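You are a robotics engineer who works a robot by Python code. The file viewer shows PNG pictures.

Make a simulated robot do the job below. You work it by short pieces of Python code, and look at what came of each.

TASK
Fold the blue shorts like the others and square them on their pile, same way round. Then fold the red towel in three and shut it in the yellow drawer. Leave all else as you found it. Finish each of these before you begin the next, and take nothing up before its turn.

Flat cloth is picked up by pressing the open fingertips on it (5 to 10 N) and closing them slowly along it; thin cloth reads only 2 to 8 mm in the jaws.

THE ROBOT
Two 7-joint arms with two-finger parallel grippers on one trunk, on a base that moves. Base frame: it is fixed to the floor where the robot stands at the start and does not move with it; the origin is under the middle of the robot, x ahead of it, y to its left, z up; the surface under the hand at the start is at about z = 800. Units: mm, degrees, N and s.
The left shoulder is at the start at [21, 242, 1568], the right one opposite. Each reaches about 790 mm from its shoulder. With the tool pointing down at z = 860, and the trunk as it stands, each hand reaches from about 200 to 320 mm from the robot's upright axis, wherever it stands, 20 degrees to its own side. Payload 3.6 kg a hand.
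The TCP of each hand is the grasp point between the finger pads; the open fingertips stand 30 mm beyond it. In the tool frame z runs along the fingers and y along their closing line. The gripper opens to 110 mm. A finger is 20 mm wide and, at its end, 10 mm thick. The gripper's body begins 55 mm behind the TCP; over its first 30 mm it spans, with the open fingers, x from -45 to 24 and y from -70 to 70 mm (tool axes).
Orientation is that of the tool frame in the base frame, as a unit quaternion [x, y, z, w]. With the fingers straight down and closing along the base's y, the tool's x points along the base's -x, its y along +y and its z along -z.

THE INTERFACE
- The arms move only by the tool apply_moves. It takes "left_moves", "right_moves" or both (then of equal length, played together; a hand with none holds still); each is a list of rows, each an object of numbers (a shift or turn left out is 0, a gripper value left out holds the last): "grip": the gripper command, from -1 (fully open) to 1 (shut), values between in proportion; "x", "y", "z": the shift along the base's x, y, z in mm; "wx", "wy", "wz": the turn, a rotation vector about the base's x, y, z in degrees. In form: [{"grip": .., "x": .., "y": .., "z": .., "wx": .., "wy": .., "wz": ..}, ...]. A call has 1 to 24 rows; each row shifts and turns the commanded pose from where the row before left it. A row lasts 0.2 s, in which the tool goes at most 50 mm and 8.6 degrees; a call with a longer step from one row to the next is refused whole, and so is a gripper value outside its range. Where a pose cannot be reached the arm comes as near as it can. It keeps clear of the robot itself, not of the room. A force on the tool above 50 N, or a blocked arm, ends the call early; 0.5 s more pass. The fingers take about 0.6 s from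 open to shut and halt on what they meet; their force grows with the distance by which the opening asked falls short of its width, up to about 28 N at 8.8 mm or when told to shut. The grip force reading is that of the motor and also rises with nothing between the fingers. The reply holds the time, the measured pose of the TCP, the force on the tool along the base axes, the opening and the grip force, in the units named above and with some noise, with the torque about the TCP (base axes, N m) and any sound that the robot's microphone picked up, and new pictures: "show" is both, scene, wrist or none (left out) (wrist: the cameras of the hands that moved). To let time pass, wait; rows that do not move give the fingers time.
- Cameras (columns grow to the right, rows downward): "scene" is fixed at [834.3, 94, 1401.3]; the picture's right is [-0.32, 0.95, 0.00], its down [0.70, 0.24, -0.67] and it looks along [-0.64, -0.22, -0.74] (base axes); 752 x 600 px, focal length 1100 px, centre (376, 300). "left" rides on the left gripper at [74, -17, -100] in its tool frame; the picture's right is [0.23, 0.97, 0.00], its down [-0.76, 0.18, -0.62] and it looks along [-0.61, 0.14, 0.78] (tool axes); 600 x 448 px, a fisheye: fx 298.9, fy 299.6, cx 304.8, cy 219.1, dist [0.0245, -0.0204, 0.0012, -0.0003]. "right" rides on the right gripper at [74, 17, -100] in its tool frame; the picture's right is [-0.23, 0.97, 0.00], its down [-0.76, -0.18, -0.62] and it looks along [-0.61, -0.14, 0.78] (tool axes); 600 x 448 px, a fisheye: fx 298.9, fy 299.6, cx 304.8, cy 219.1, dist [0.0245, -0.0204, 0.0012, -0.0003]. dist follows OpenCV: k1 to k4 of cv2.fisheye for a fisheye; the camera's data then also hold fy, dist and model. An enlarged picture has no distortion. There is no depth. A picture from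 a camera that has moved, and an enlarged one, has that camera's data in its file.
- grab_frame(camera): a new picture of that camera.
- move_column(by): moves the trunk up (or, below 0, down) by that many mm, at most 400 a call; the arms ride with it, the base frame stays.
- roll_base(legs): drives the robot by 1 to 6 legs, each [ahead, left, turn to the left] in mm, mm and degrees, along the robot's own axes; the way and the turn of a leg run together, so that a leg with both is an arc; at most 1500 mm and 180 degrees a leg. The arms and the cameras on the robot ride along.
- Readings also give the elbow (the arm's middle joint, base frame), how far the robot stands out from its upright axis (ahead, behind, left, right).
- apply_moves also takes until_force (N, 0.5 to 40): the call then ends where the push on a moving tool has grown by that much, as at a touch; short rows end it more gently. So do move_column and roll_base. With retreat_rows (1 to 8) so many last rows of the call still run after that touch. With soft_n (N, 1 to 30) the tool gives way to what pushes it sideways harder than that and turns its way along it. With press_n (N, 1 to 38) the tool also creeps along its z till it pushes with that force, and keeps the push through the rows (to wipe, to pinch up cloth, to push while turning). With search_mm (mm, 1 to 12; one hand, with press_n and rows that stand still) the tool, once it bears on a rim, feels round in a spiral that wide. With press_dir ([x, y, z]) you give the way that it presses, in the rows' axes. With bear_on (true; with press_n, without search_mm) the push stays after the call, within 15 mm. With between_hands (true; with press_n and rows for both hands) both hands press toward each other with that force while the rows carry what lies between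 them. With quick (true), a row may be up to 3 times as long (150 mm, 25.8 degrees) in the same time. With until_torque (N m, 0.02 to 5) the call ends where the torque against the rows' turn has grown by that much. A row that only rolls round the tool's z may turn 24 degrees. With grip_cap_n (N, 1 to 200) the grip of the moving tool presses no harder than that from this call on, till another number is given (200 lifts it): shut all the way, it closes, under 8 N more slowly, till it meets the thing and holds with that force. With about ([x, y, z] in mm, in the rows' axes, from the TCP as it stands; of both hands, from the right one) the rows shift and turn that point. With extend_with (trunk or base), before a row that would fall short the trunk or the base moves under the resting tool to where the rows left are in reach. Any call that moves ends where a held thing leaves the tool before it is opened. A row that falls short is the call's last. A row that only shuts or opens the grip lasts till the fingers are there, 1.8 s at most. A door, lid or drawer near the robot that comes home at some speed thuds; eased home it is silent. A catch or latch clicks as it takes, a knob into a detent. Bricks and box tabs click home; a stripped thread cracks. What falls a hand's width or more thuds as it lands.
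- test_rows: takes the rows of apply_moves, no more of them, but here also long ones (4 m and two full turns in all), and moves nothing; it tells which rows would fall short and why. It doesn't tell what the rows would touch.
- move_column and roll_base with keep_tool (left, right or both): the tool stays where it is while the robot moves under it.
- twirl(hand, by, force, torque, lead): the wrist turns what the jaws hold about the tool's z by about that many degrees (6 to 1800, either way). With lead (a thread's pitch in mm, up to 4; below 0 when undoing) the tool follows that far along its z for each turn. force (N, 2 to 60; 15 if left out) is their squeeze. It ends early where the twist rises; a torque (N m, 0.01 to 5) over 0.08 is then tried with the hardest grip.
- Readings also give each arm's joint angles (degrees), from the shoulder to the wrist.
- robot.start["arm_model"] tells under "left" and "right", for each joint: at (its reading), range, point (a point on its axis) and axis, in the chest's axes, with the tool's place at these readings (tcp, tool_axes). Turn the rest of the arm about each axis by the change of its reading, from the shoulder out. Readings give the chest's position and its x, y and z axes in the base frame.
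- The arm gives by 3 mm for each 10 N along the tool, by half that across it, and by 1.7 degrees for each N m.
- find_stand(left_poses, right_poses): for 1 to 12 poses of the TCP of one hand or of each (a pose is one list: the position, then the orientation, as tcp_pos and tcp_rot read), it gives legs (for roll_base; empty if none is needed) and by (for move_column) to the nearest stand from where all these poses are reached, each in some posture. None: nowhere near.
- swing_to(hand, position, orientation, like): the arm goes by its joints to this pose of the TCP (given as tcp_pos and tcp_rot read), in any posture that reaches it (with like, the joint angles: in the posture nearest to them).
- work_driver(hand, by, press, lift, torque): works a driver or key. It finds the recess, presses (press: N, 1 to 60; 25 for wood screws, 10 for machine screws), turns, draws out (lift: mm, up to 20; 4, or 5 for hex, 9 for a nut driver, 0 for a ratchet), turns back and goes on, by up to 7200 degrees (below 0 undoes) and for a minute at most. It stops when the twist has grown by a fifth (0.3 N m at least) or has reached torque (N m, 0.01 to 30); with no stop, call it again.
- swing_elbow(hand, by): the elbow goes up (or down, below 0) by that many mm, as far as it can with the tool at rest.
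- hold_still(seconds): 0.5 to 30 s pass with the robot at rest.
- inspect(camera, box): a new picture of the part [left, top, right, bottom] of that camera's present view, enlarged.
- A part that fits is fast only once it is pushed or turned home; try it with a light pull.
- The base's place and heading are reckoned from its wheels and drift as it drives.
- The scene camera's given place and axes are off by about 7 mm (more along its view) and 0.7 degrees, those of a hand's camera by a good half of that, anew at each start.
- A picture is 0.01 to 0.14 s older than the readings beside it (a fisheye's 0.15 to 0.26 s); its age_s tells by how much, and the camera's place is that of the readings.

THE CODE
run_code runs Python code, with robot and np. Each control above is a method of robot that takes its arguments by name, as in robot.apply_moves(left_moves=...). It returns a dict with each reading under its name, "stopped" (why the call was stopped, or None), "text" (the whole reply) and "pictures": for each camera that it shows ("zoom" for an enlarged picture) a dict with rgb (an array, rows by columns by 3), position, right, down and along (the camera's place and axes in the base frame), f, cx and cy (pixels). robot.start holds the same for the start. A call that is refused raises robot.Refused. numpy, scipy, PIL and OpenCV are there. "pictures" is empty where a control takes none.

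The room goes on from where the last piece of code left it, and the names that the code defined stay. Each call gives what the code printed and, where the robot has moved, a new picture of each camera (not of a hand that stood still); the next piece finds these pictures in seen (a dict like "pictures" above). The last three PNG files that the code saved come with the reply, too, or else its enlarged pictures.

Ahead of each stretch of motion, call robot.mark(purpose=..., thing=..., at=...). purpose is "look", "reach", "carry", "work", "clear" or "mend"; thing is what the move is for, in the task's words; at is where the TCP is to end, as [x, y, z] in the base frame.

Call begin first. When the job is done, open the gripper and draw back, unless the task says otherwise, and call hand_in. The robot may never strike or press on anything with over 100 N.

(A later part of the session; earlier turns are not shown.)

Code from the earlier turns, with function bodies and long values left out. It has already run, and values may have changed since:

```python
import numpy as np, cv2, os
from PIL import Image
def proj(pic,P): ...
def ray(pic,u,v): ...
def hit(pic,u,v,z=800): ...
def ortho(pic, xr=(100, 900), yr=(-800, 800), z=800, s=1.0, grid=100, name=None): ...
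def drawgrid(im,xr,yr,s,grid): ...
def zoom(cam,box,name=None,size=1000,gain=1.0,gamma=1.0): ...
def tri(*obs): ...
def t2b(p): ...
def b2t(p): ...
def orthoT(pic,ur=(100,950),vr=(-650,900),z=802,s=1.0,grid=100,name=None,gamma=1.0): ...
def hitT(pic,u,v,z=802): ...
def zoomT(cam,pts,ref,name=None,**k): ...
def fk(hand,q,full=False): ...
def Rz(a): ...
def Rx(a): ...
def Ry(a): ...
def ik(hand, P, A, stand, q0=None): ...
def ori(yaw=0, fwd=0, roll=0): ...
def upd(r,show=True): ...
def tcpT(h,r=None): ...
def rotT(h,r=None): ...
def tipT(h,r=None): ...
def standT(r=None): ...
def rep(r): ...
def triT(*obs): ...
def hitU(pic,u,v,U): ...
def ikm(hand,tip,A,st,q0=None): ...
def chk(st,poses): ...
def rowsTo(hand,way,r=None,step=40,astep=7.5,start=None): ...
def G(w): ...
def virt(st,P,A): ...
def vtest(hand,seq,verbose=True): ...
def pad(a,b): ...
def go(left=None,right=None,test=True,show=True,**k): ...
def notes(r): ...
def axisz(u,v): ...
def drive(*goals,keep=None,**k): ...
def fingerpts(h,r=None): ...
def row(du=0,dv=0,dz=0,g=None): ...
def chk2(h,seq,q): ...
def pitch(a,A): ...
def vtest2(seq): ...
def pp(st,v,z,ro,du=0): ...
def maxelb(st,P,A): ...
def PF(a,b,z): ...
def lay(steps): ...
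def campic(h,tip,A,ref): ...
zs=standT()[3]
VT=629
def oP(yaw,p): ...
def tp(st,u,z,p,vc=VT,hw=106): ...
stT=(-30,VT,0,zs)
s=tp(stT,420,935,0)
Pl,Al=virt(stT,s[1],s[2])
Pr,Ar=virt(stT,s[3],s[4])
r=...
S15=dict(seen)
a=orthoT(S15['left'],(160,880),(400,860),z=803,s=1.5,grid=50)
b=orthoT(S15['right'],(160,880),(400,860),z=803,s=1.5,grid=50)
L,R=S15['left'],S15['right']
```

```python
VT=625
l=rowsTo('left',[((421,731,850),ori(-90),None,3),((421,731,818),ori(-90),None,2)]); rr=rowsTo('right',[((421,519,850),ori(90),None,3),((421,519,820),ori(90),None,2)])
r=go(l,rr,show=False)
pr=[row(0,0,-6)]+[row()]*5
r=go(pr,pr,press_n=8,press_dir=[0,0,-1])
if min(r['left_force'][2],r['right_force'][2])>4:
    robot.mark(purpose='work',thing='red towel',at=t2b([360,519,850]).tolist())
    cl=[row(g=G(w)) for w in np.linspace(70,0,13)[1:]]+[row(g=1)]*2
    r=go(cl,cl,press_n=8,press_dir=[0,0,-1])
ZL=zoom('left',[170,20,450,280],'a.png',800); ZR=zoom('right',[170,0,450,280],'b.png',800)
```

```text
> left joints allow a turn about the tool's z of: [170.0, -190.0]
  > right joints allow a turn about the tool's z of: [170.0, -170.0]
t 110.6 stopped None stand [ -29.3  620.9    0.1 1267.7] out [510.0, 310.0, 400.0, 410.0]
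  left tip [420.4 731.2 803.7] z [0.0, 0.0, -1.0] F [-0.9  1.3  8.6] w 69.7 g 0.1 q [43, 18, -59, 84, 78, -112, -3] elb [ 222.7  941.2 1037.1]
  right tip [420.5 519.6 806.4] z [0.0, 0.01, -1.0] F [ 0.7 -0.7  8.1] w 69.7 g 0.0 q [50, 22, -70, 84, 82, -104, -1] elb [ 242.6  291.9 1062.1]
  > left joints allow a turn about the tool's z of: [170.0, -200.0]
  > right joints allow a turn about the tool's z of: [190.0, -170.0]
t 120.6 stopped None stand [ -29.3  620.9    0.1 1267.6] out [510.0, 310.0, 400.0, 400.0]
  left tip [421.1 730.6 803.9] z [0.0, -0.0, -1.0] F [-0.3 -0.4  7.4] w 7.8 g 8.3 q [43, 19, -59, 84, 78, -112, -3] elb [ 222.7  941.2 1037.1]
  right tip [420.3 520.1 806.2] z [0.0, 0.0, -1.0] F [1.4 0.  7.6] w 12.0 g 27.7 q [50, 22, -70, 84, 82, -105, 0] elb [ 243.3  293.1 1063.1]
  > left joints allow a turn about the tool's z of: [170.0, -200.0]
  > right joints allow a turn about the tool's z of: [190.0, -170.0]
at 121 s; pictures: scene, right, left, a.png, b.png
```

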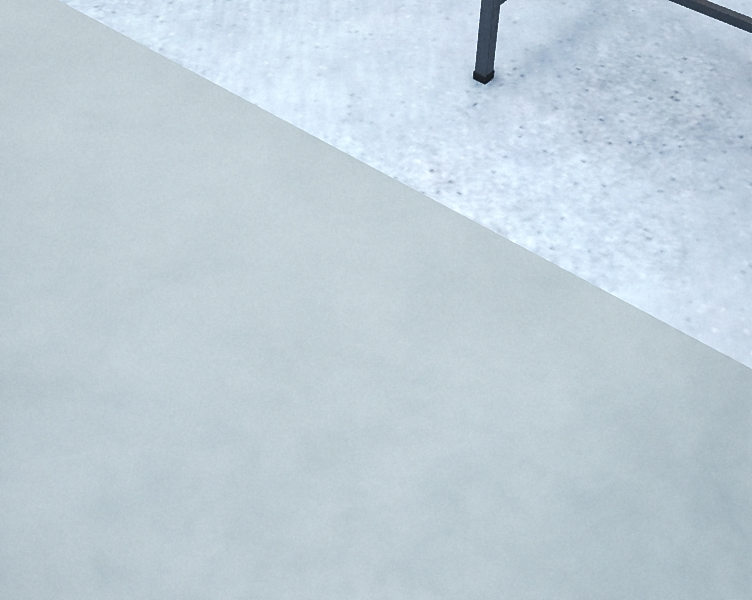

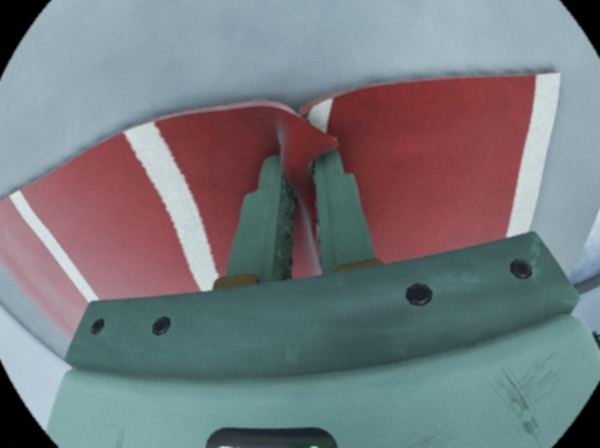

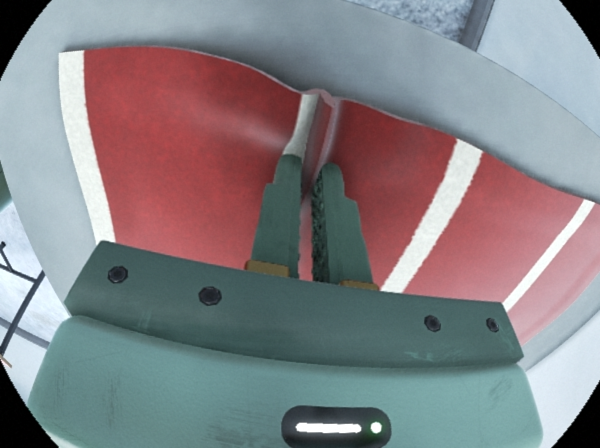

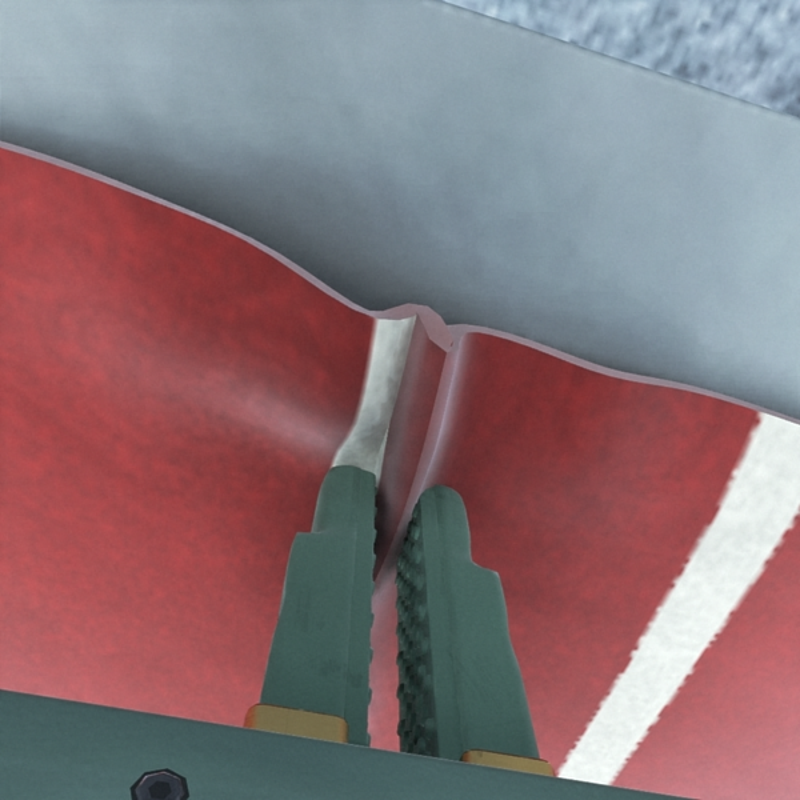

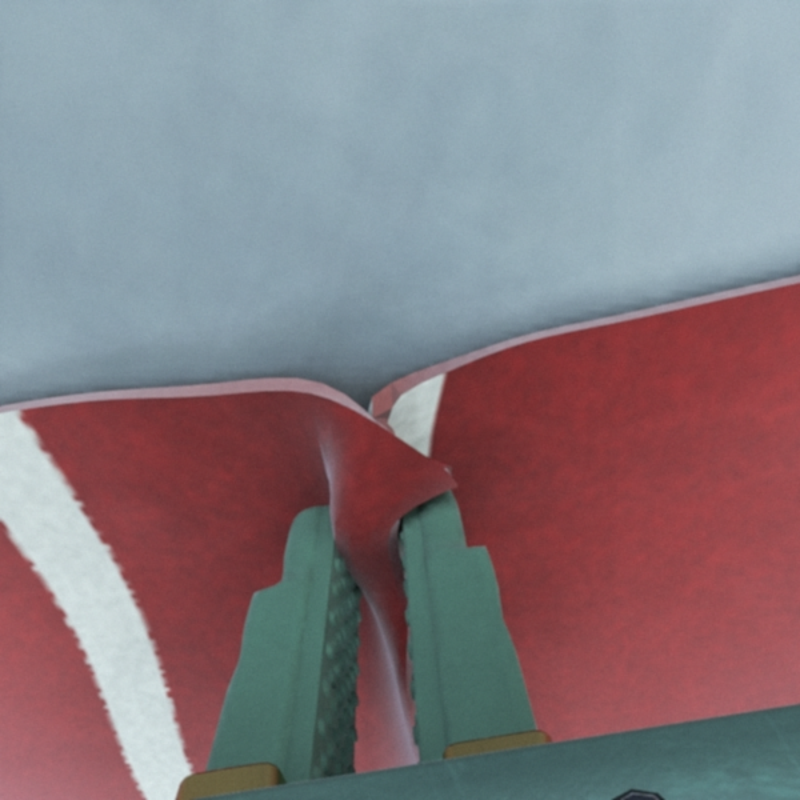

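```python
def tw(steps,vc=None,hw=106):
    vc=VT if vc is None else vc
    l=rowsTo('left',[((u,vc+hw,z),oP(-90,p),g,n) for u,z,p,g,n in steps])
    rr=rowsTo('right',[((u,vc-hw,z+2),oP(90,p),g,n) for u,z,p,g,n in steps])
    return l,rr
r=go(*tw([(421,830,0,None,2),(400,980,5,None,5),(350,1100,10,None,5),(335,1152,10,None,4)]))
ZL=zoom('left',[100,0,500,280],'a.png',900); ZR=zoom('right',[100,0,500,280],'b.png',900)
```

```text
t 124.3 stopped None stand [ -29.3  620.9    0.1 1266.8] out [410.0, 310.0, 460.0, 450.0]
  left tip [ 335.   732.3 1147.8] z [0.17, 0.0, -0.99] F [-0.1  0.5  0.4] w 6.9 g 6.1 q [97, 32, -71, 127, 144, -135, 54] elb [ 300.2 1009.3 1283.9]
  right tip [ 335.8  518.3 1150.5] z [0.17, -0.0, -0.99] F [-0.1  0.2 -0.5] w 11.5 g 26.0 q [102, 33, -75, 126, 141, -128, 50] elb [ 297.   236.2 1304.9]
  > left joints allow a turn about the tool's z of: [250.0, -190.0]
  > right joints allow a turn about the tool's z of: [190.0, -250.0]
at 125 s; pictures: scene, right, left, a.png, b.png
```

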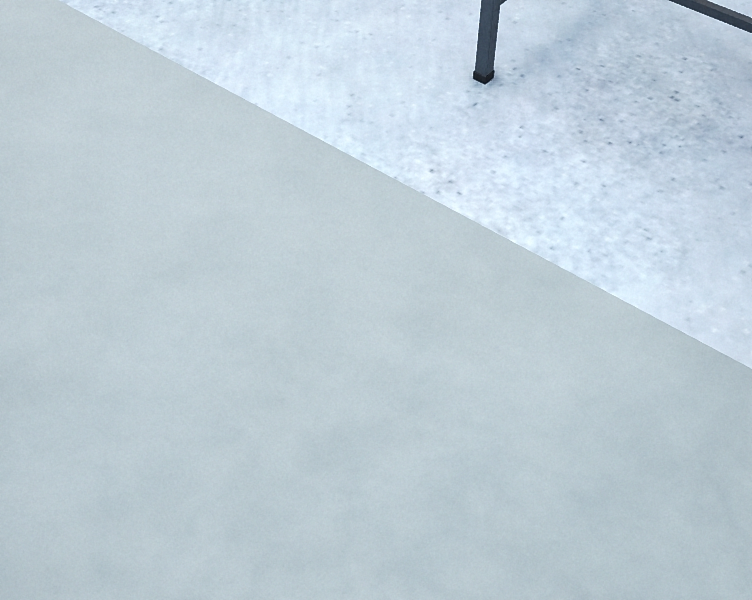

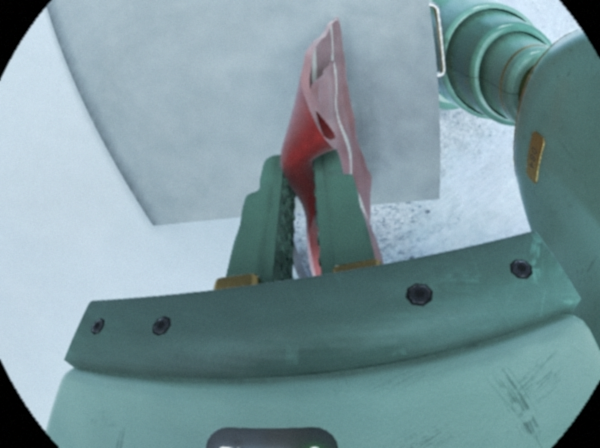

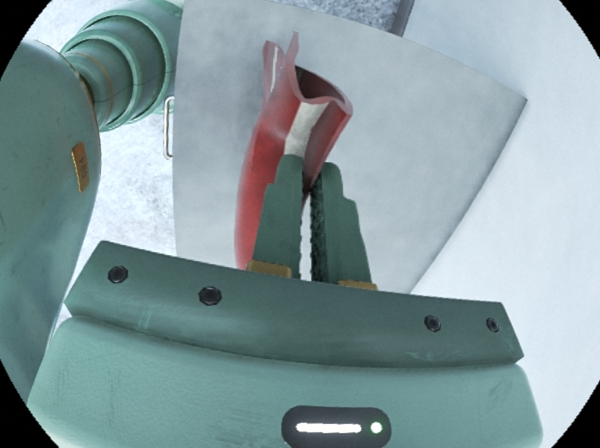

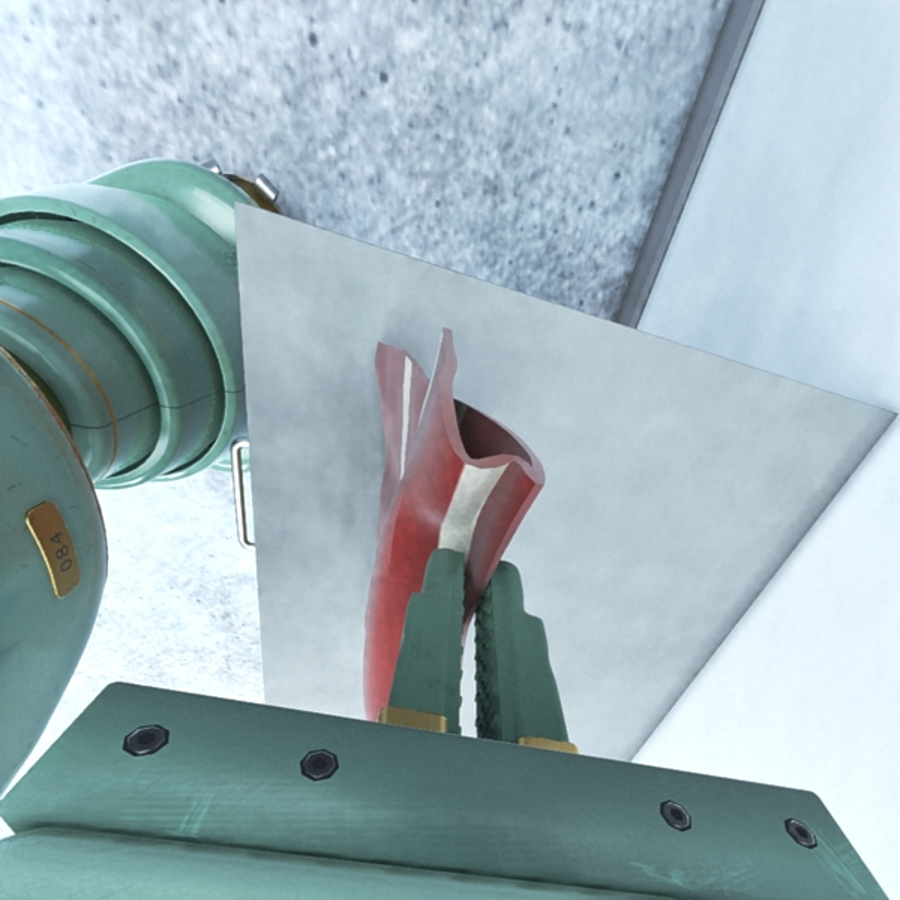

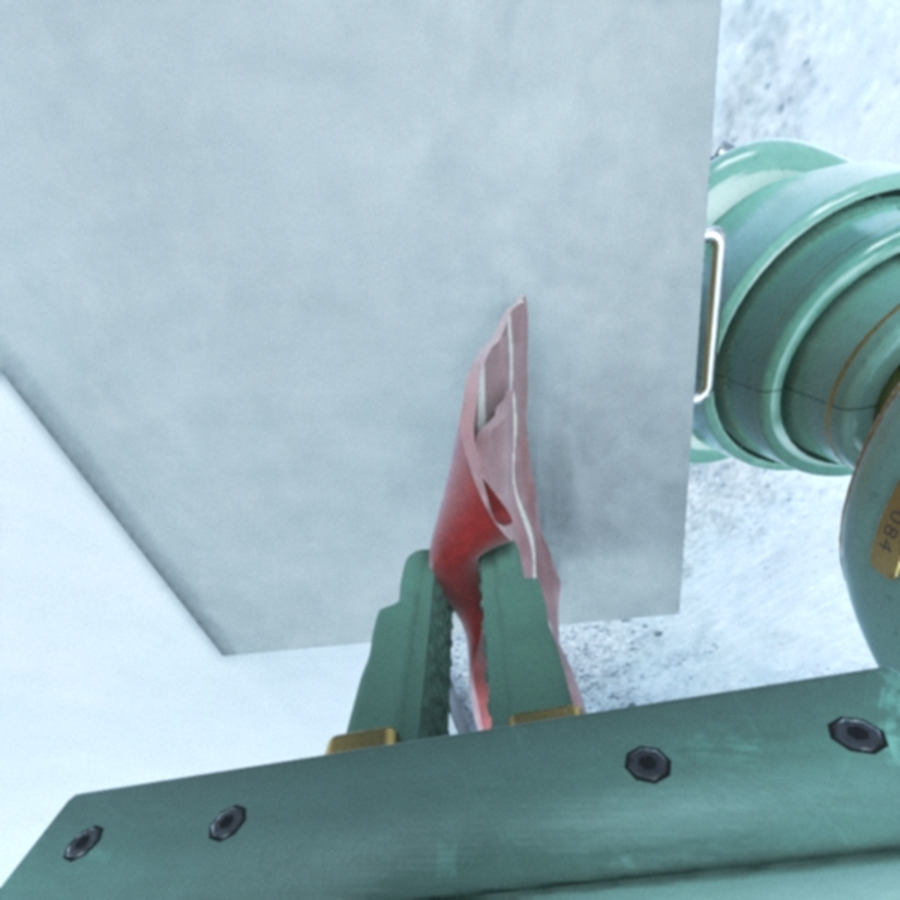

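```python
k=1/1.5
print('handle R end',triT((ZL,247*k,545*k),(ZR,716*k,233*k)),'L end',triT((ZL,240*k,445*k),(ZR,703*k,397*k)))
print('low corner L',[hitT(ZL,380*k,345*k,z) for z in (805,820)],'R',[hitT(ZR,523*k,298*k,z) for z in (805,820,1010)])
print('table edge',hitT(ZL,235*k,203*k,800),hitT(ZL,263*k,690*k,800),hitT(ZR,720*k,5*k,800),hitT(ZR,680*k,612*k,800))
za=zoom('left',[225,20,365,160],'a.png',800); zb=zoom('right',[270,0,400,170],'b.png',800)
```

```text
handle R end (array([151.9, 454.5, 642.2]), [1.2, 1.2]) L end (array([154.8, 599.7, 654. ]), [2.0, 2.0])
low corner L [array([309.6, 756.1, 805. ]), array([309.2, 757.7, 820. ])] R [array([332.5, 457.7, 805. ]), array([331.3, 457.3, 820. ]), array([ 316.9,  452.2, 1010. ])]
table edge [198.9 819.1 800. ] [194.5 315.6 800. ] [195.6 346.4 800. ] [192.  802.1 800. ]
at 127 s; pictures: a.png, b.png
```

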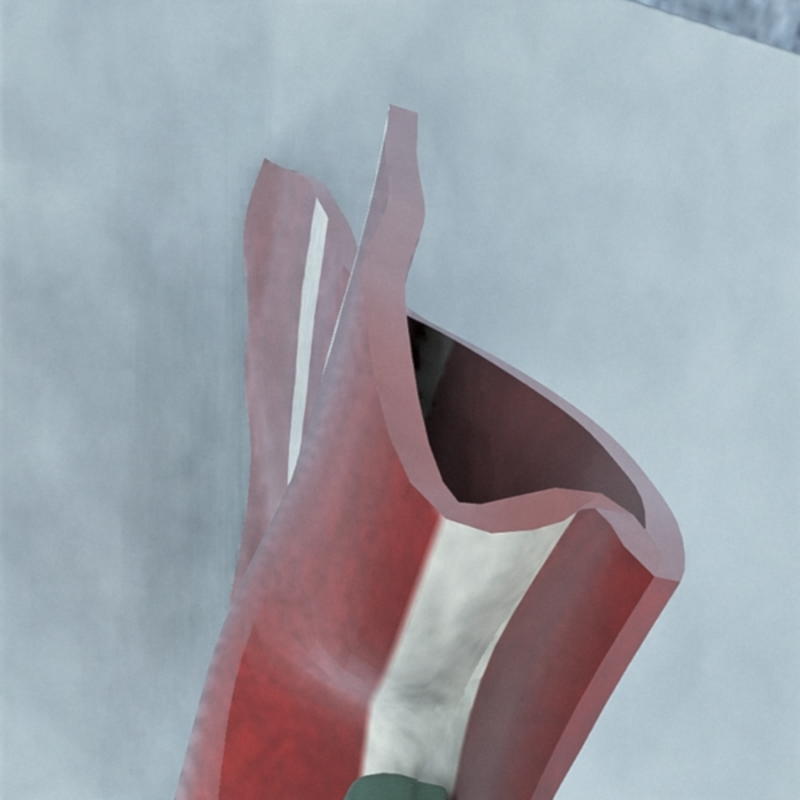

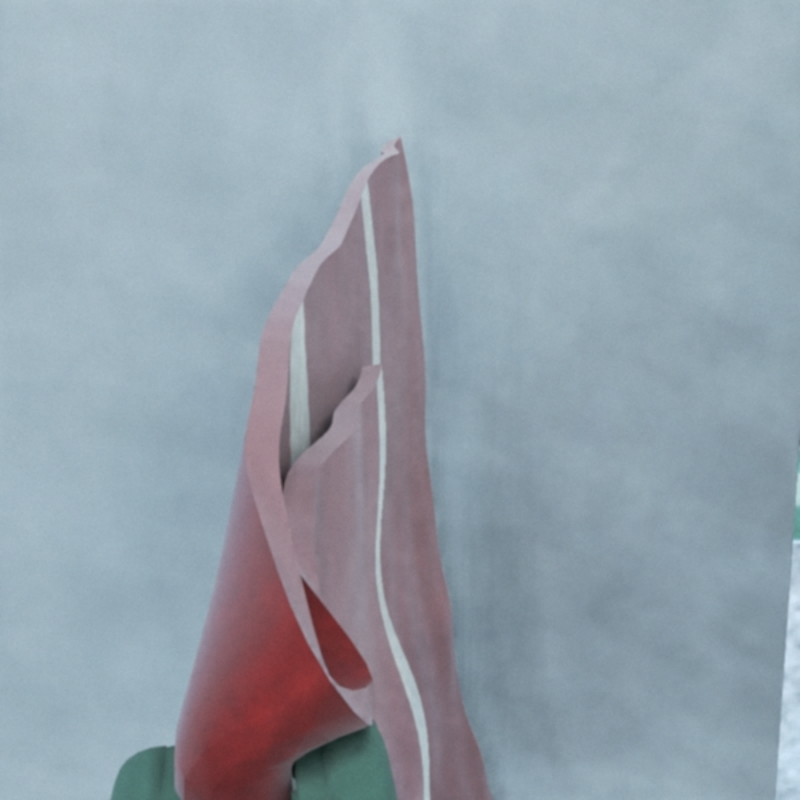

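```python
s=standT(); r=drive((s[0]-105,s[1]-88,0))
ZL=zoom('left',[100,0,500,280],'a.png',900); ZR=zoom('right',[100,0,500,280],'b.png',900)
```

```text
t 129.5 stopped None stand [-128.5  530.4    0.4 1266.8] out [410.0, 300.0, 460.0, 450.0]
  left tip [ 232.7  643.9 1147.2] z [0.17, 0.0, -0.99] F [-0.2  0.5  0.2] w 6.9 g 6.0 q [97, 32, -71, 127, 144, -135, 54] elb [ 198.1  920.7 1284.1]
  right tip [ 232.9  430.7 1150. ] z [0.17, -0.0, -0.99] F [-0.3 -0.2 -0.6] w 11.5 g 26.0 q [101, 33, -75, 126, 141, -128, 50] elb [ 193.9  148.5 1303.9]
at 130 s; pictures: scene, right, left, a.png, b.png
```

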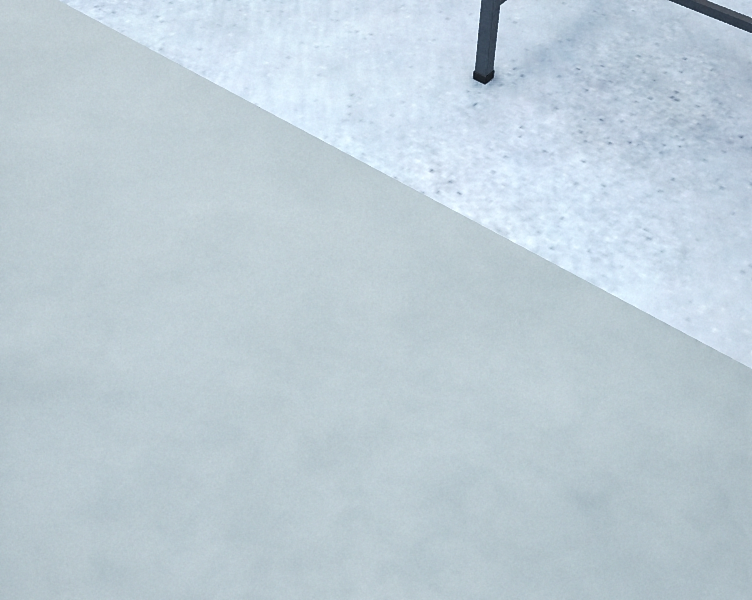

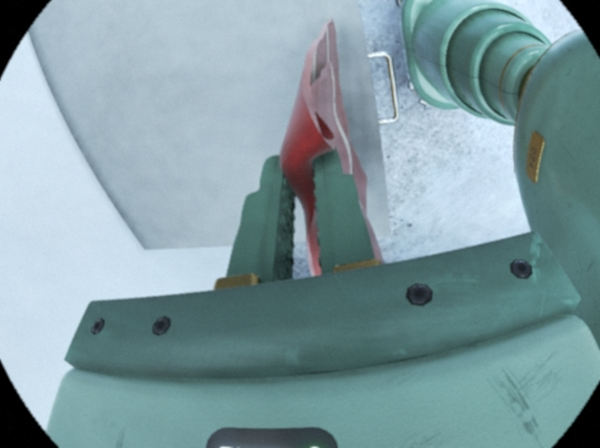

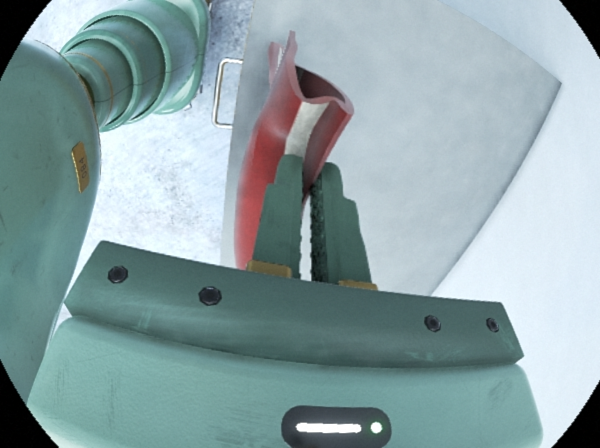

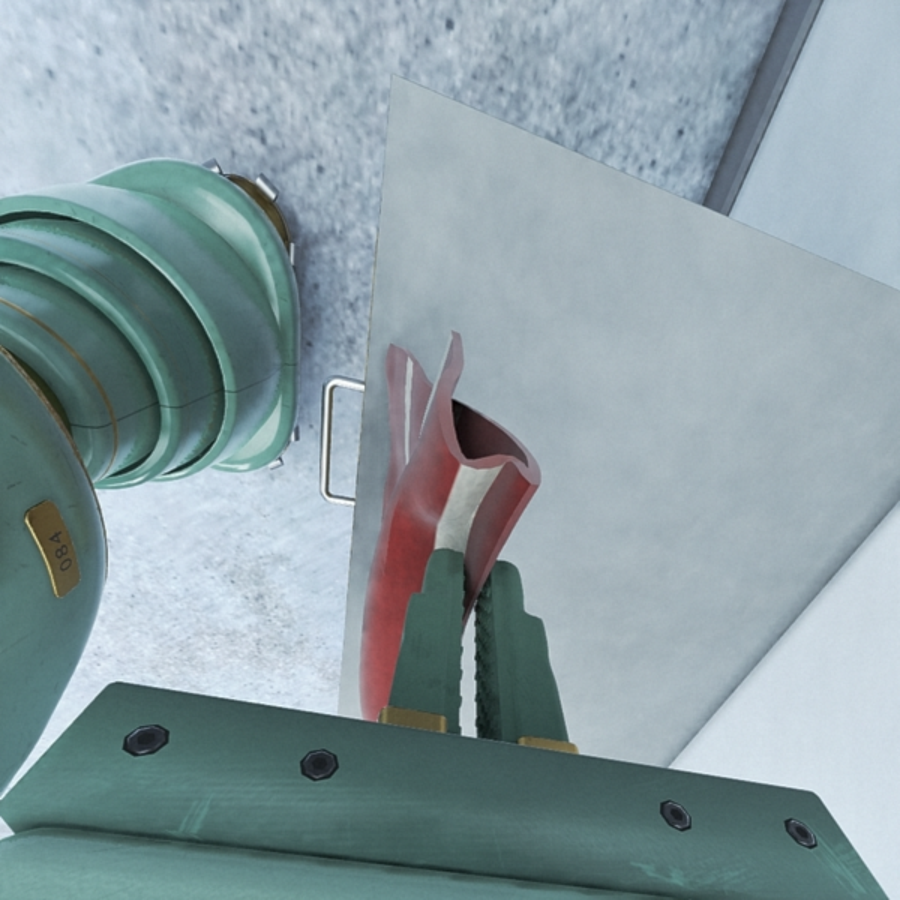

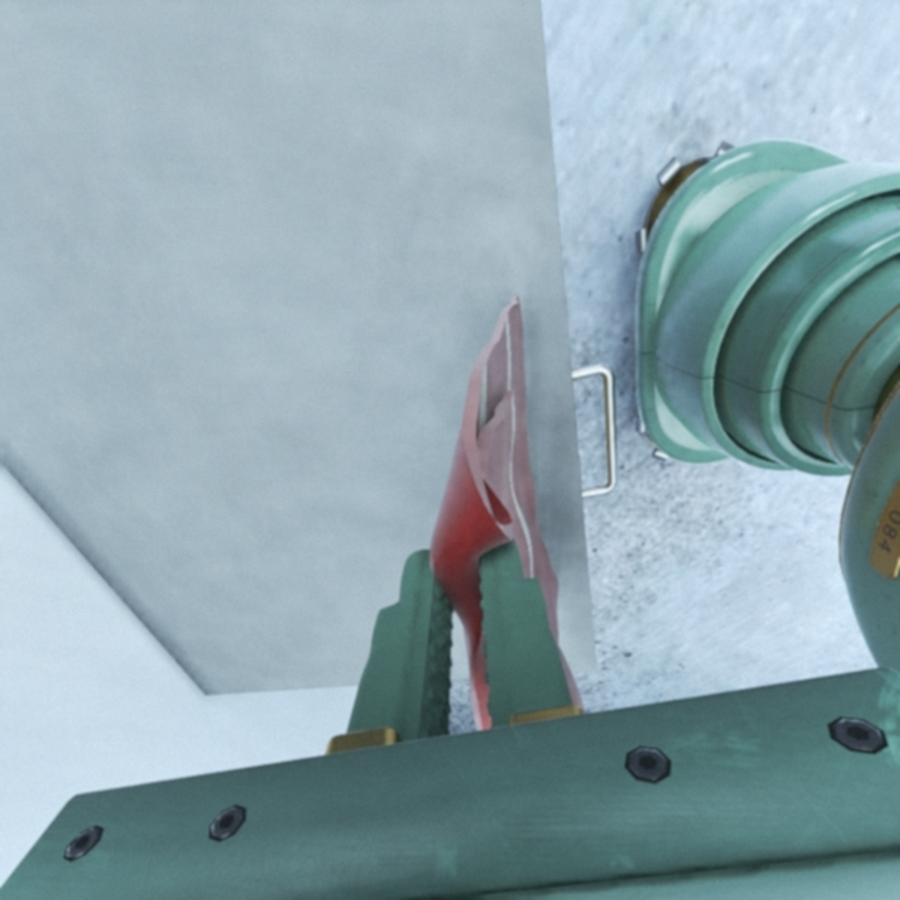

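```python
VT=537
def tw2(steps,dl=(0,0)):
    l=rowsTo('left',[((u+dl[0],VT+106.5,z+dl[1]),oP(-90,p),g,n) for u,z,p,g,n in steps])
    rr=rowsTo('right',[((u,VT-106.5,z+2),oP(90,p),g,n) for u,z,p,g,n in steps])
    return l,rr
r=go(*tw2([(250,1137,9,None,2),(300,1102,6,None,4),(420,975,5,None,9)],dl=(0,6)))
ZL=zoom('left',[100,0,500,280],'a.png',900); ZR=zoom('right',[100,0,500,280],'b.png',900)
a=orthoT(ZL,(160,520),(330,740),z=803,s=1.8,grid=50); b=orthoT(ZR,(160,520),(330,740),z=803,s=1.8,grid=50)
Image.fromarray(np.hstack([a,b])).save('c.png')
```

```text
t 137.9 stopped None stand [-128.4  530.5    0.4 1266.8] out [600.0, 300.0, 380.0, 390.0]
  left tip [420.1 643.2 981.9] z [0.09, 0.0, -1.0] F [-0.3 -0.1  0.3] w 6.9 g 6.5 q [65, 15, -53, 78, 98, -132, 5] elb [ 195.3  835.4 1128.2]
  right tip [419.7 429.8 977.2] z [0.09, 0.0, -1.0] F [ 0.1  0.7 -0.3] w 11.5 g 25.8 q [70, 18, -64, 78, 101, -122, 3] elb [ 202.2  221.8 1151.1]
  > left joints allow a turn about the tool's z of: [180.0, -170.0]
  > right joints allow a turn about the tool's z of: [170.0, -170.0]
at 139 s; pictures: scene, right, left, a.png, b.png, c.png
```

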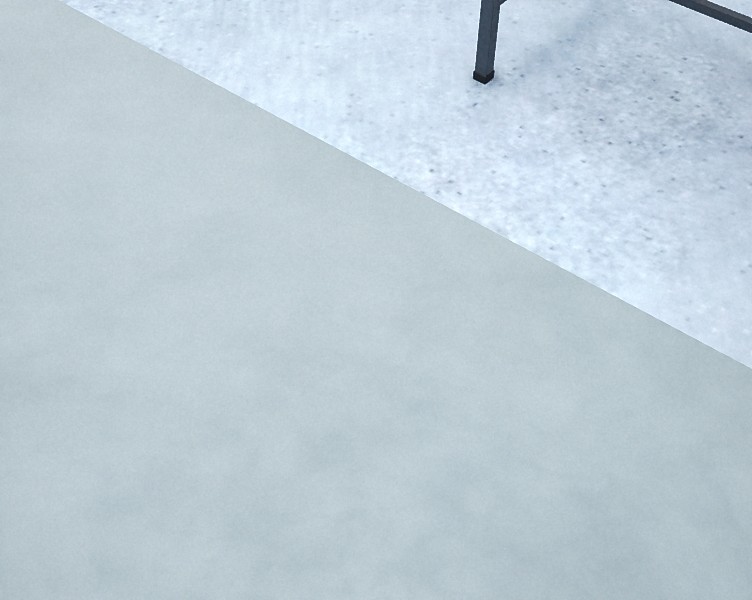

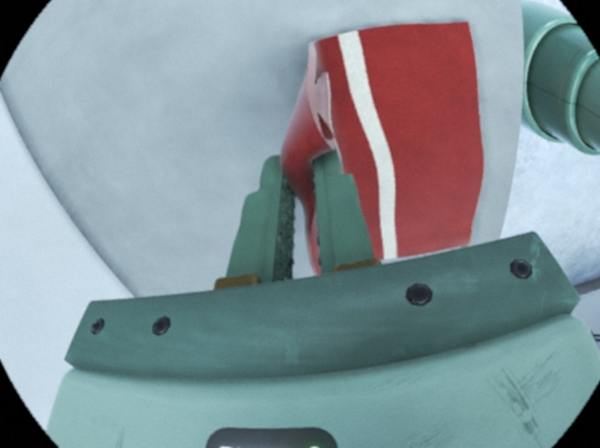

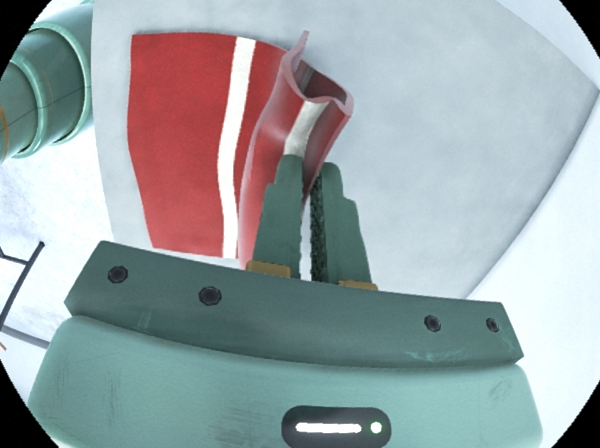

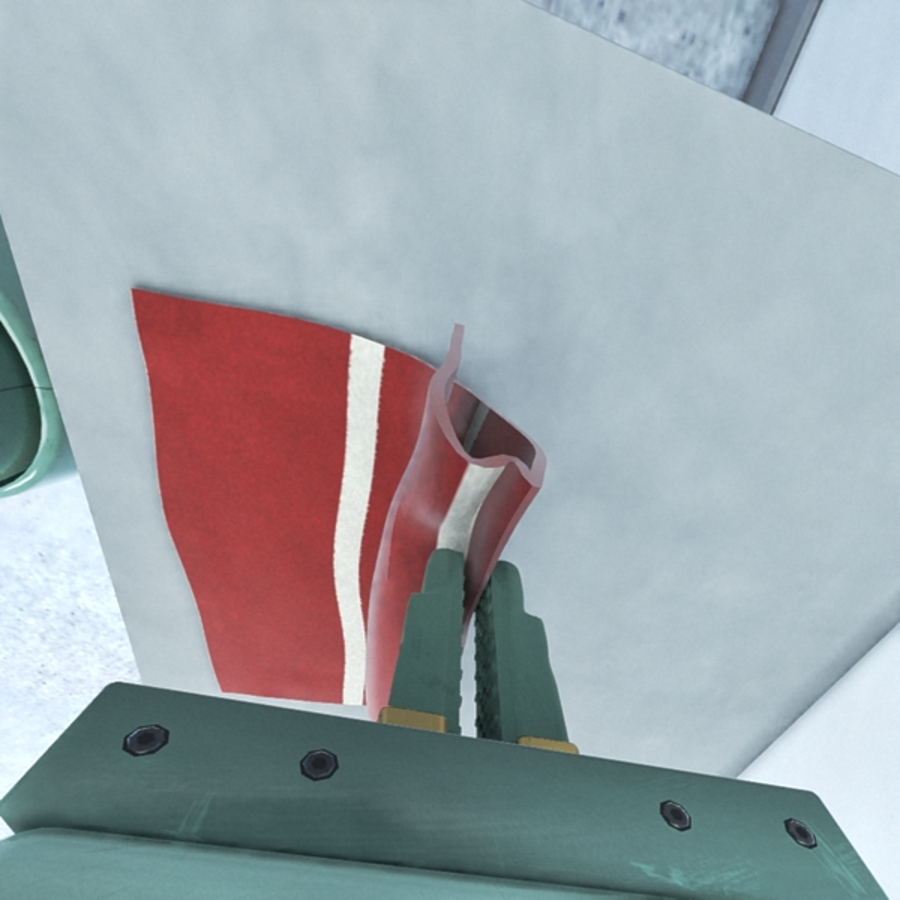

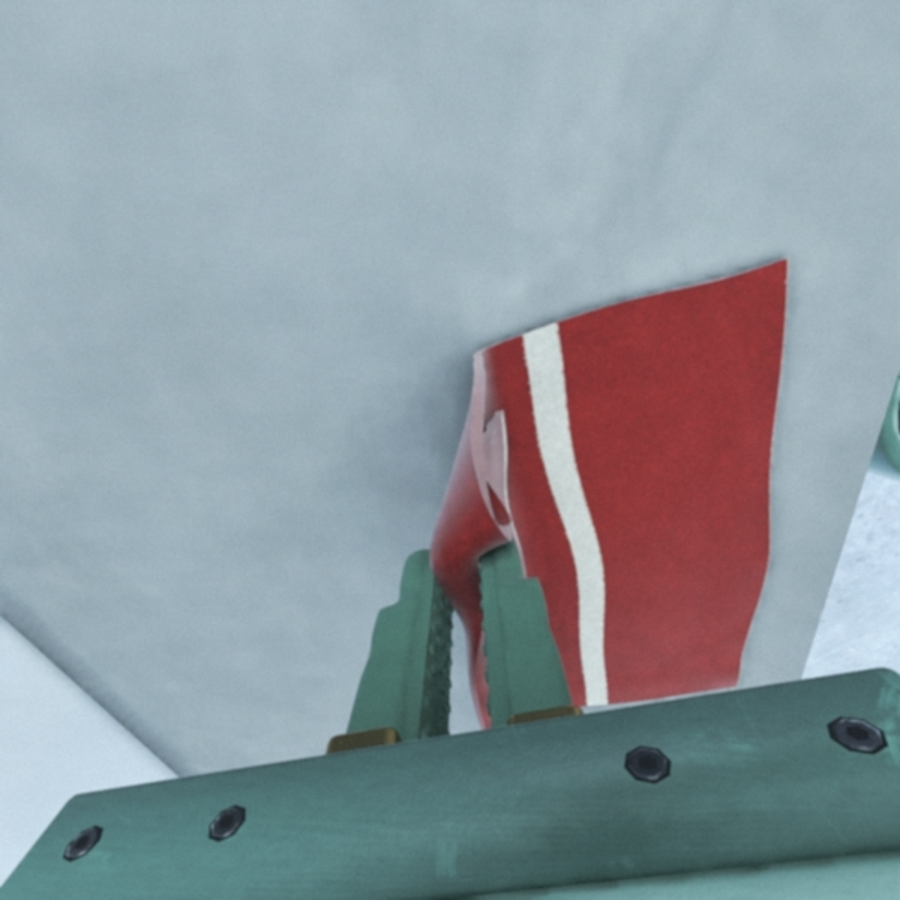

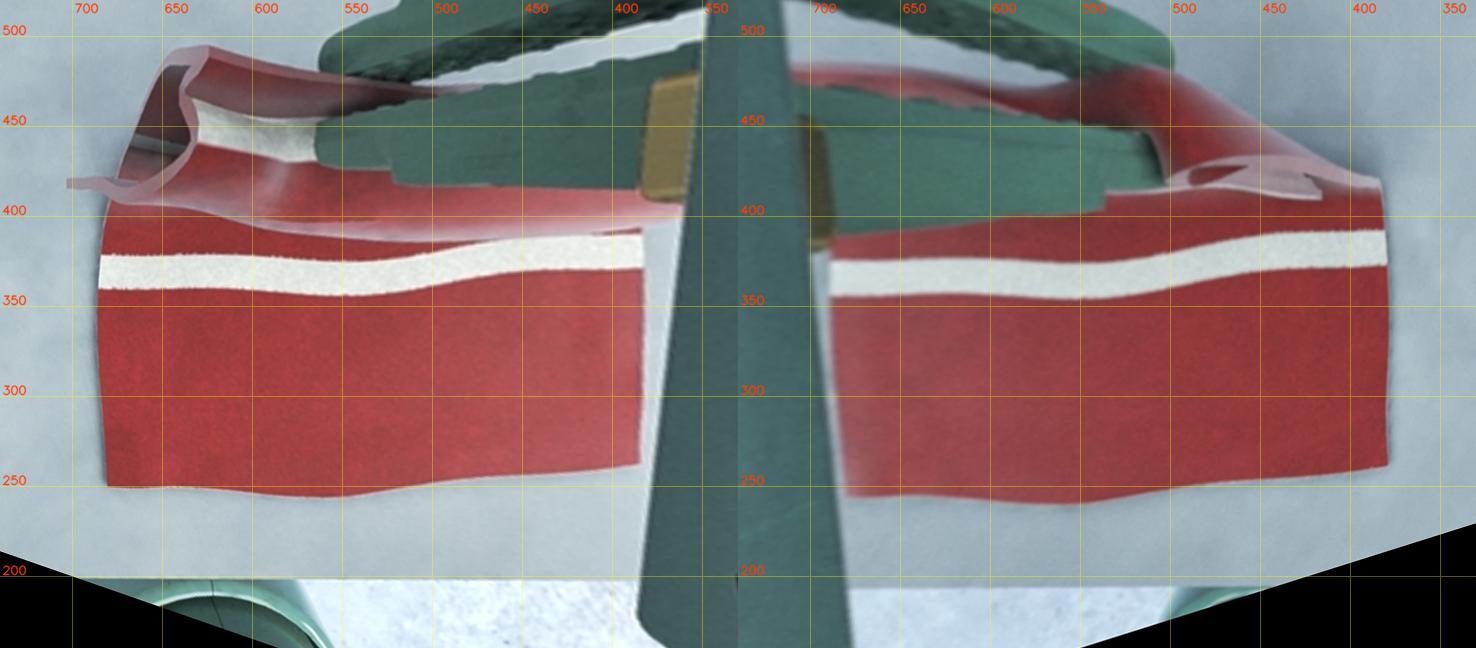

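```python
def tw3(steps):
    l=rowsTo('left',[((u+du,vc+106.5,z+dz),oP(-90,p),g,n) for u,z,p,g,n,vc,du,dz in steps])
    rr=rowsTo('right',[((u,vc-106.5,z+2),oP(90,p),g,n) for u,z,p,g,n,vc,du,dz in steps])
    return l,rr
robot.mark(purpose='work',thing='red towel',at=t2b([258,427,849]).tolist())
r=go(*tw3([(422,948,20,None,3,536,0,4),(402,922,28,None,2,535,-2,2),(342,878,40,None,4,534,-6,0),(281,828,50,None,5,533,-10,0)]))
ZL=zoom('left',[100,0,500,280],'a.png',900); ZR=zoom('right',[100,0,500,280],'b.png',900)
```

```text
t 142.4 stopped None stand [-128.3  530.4    0.4 1266.4] out [420.0, 300.0, 450.0, 450.0]
  left tip [269.9 639.1 828.2] z [0.76, -0.0, -0.65] F [0.3 0.5 1.6] w 6.2 g 4.0 q [24, 31, -76, 115, 5, -94, 20] elb [  19.3  915.2 1001.9]
  right tip [281.  427.2 830.1] z [0.77, 0.0, -0.64] F [0.1 0.3 0.4] w 11.0 g 25.5 q [33, 33, -84, 114, 10, -96, 27] elb [  52.6  147.8 1021.7]
  > left joints allow a turn about the tool's z of: [260.0, -180.0]
  > right joints allow a turn about the tool's z of: [200.0, -260.0]
at 142 s; pictures: scene, right, left, a.png, b.png
```

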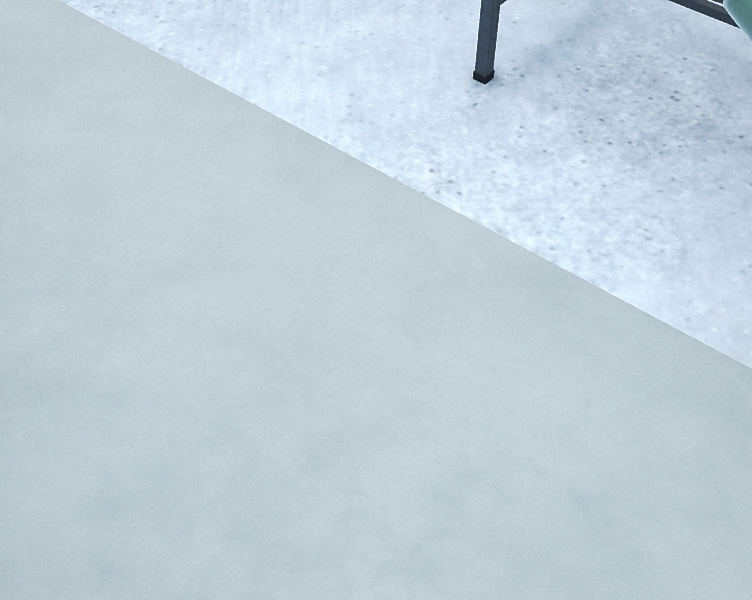

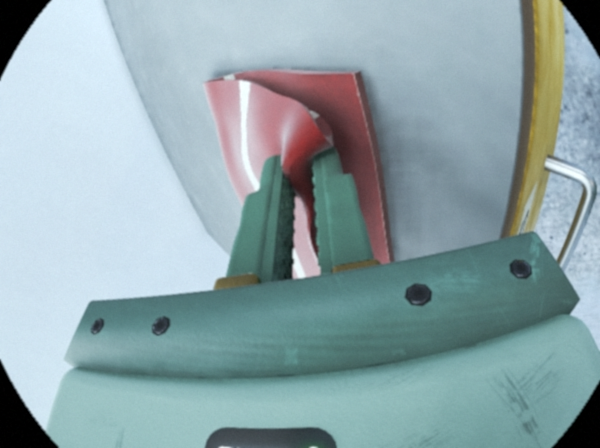

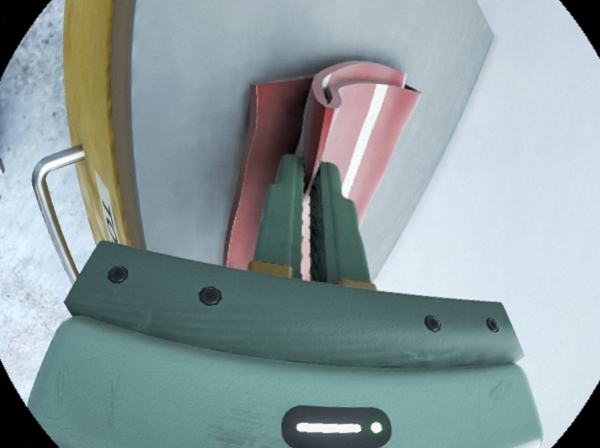

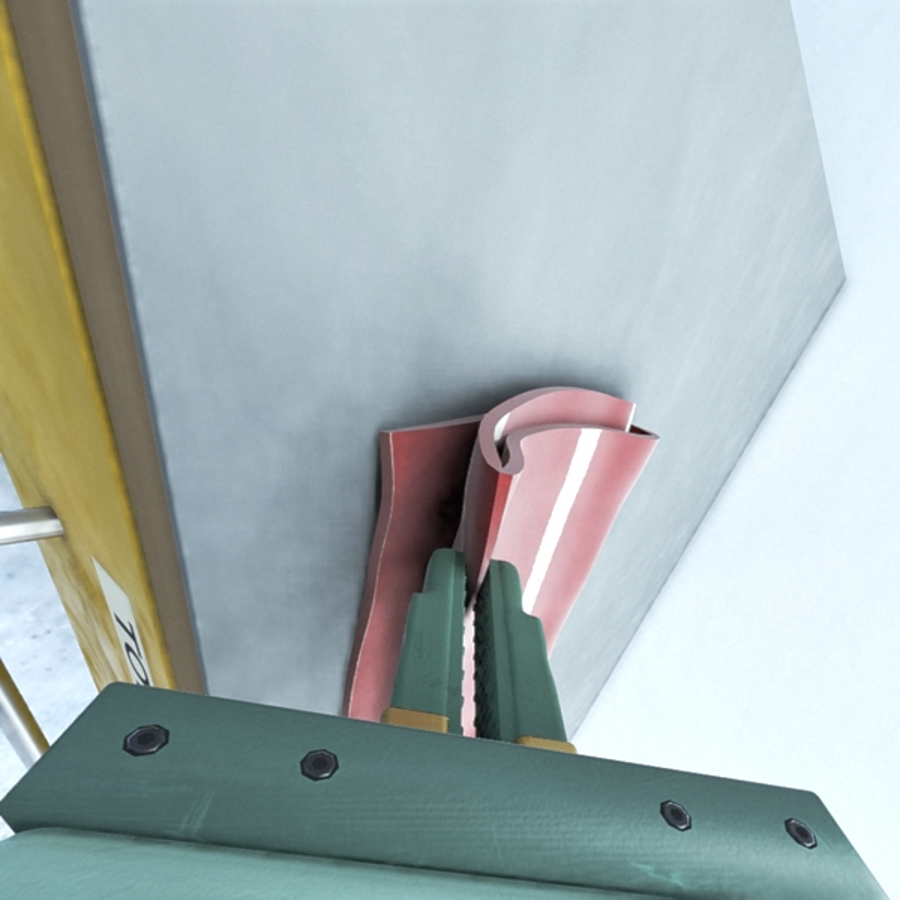

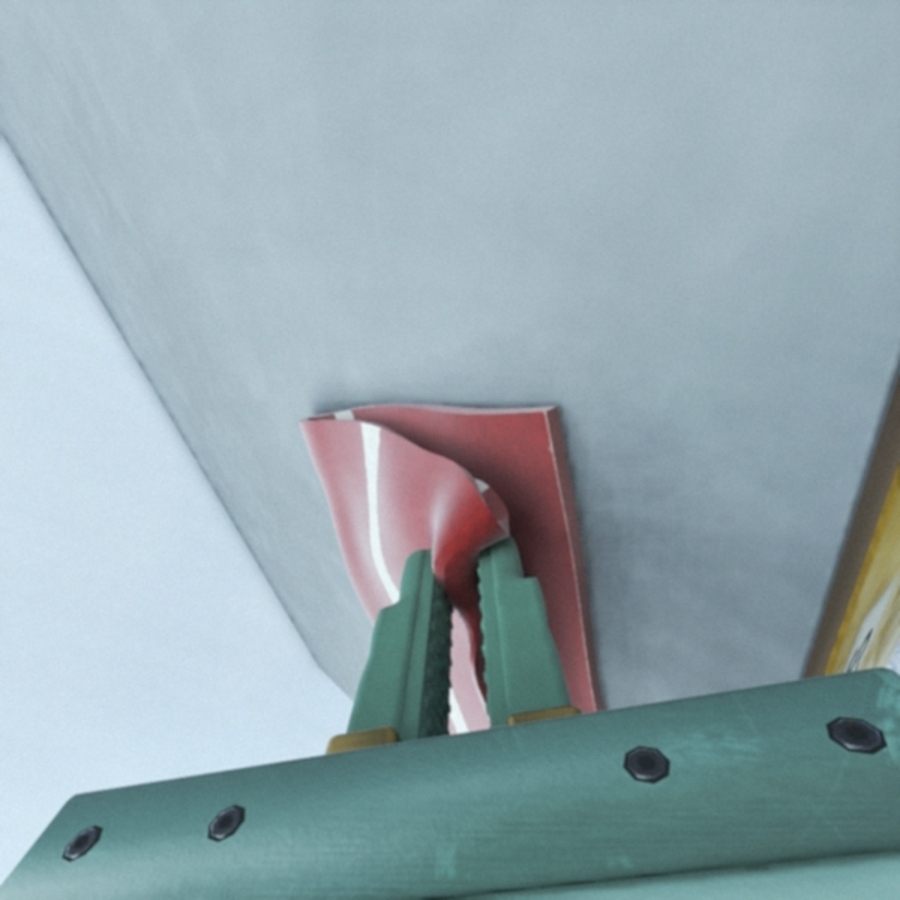

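```python
HL=zoom('left',[10,90,160,290],'a.png',800); HR=zoom('right',[490,100,600,290],'b.png',800)
print(b2t(HL['position']),b2t(HR['position']))
robot.mark(purpose='clear',thing='red towel',at=t2b([215,427,935]).tolist())
r=go(*tw3([(278,829,50,None,1,533,-15,0),(277,831,50,G(22),1,533,-15,0),(276,833,50,G(30),1,533,-15,0),(236,848,48,G(30),4,533,-10,0),(225,915,20,G(45),4,533,0,0)]))
ZL=zoom('left',[100,0,500,280]); ZR=zoom('right',[100,0,500,280])
a=orthoT(ZL,(160,520),(330,740),z=812,s=1.8,grid=50); b=orthoT(ZR,(160,520),(330,740),z=812,s=1.8,grid=50)
Image.fromarray(np.hstack([a,b])).save('c.png')
```

```text
[158.8 713.4 898.8] [170.2 353.2 899.4]
t 145.6 stopped None stand [-128.4  530.5    0.4 1267.1] out [390.0, 300.0, 380.0, 440.0]
  left tip [224.9 638.9 914.1] z [0.34, -0.0, -0.94] F [-0.2  0.7  0.8] w 44.9 g 0.1 q [17, 15, -43, 130, 69, -152, 21] elb [  3.  837.8 970.1]
  right tip [225.1 425.5 916.7] z [0.34, -0.0, -0.94] F [-0.1 -0.2  0.1] w 45.3 g 0.0 q [31, 27, -57, 131, 77, -143, 33] elb [  62.5  173.  1013.9]
  > left joints allow a turn about the tool's z of: [210.0, -70.0]
  > right joints allow a turn about the tool's z of: [160.0, -210.0]
at 146 s; pictures: scene, right, left, a.png, b.png, c.png
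```

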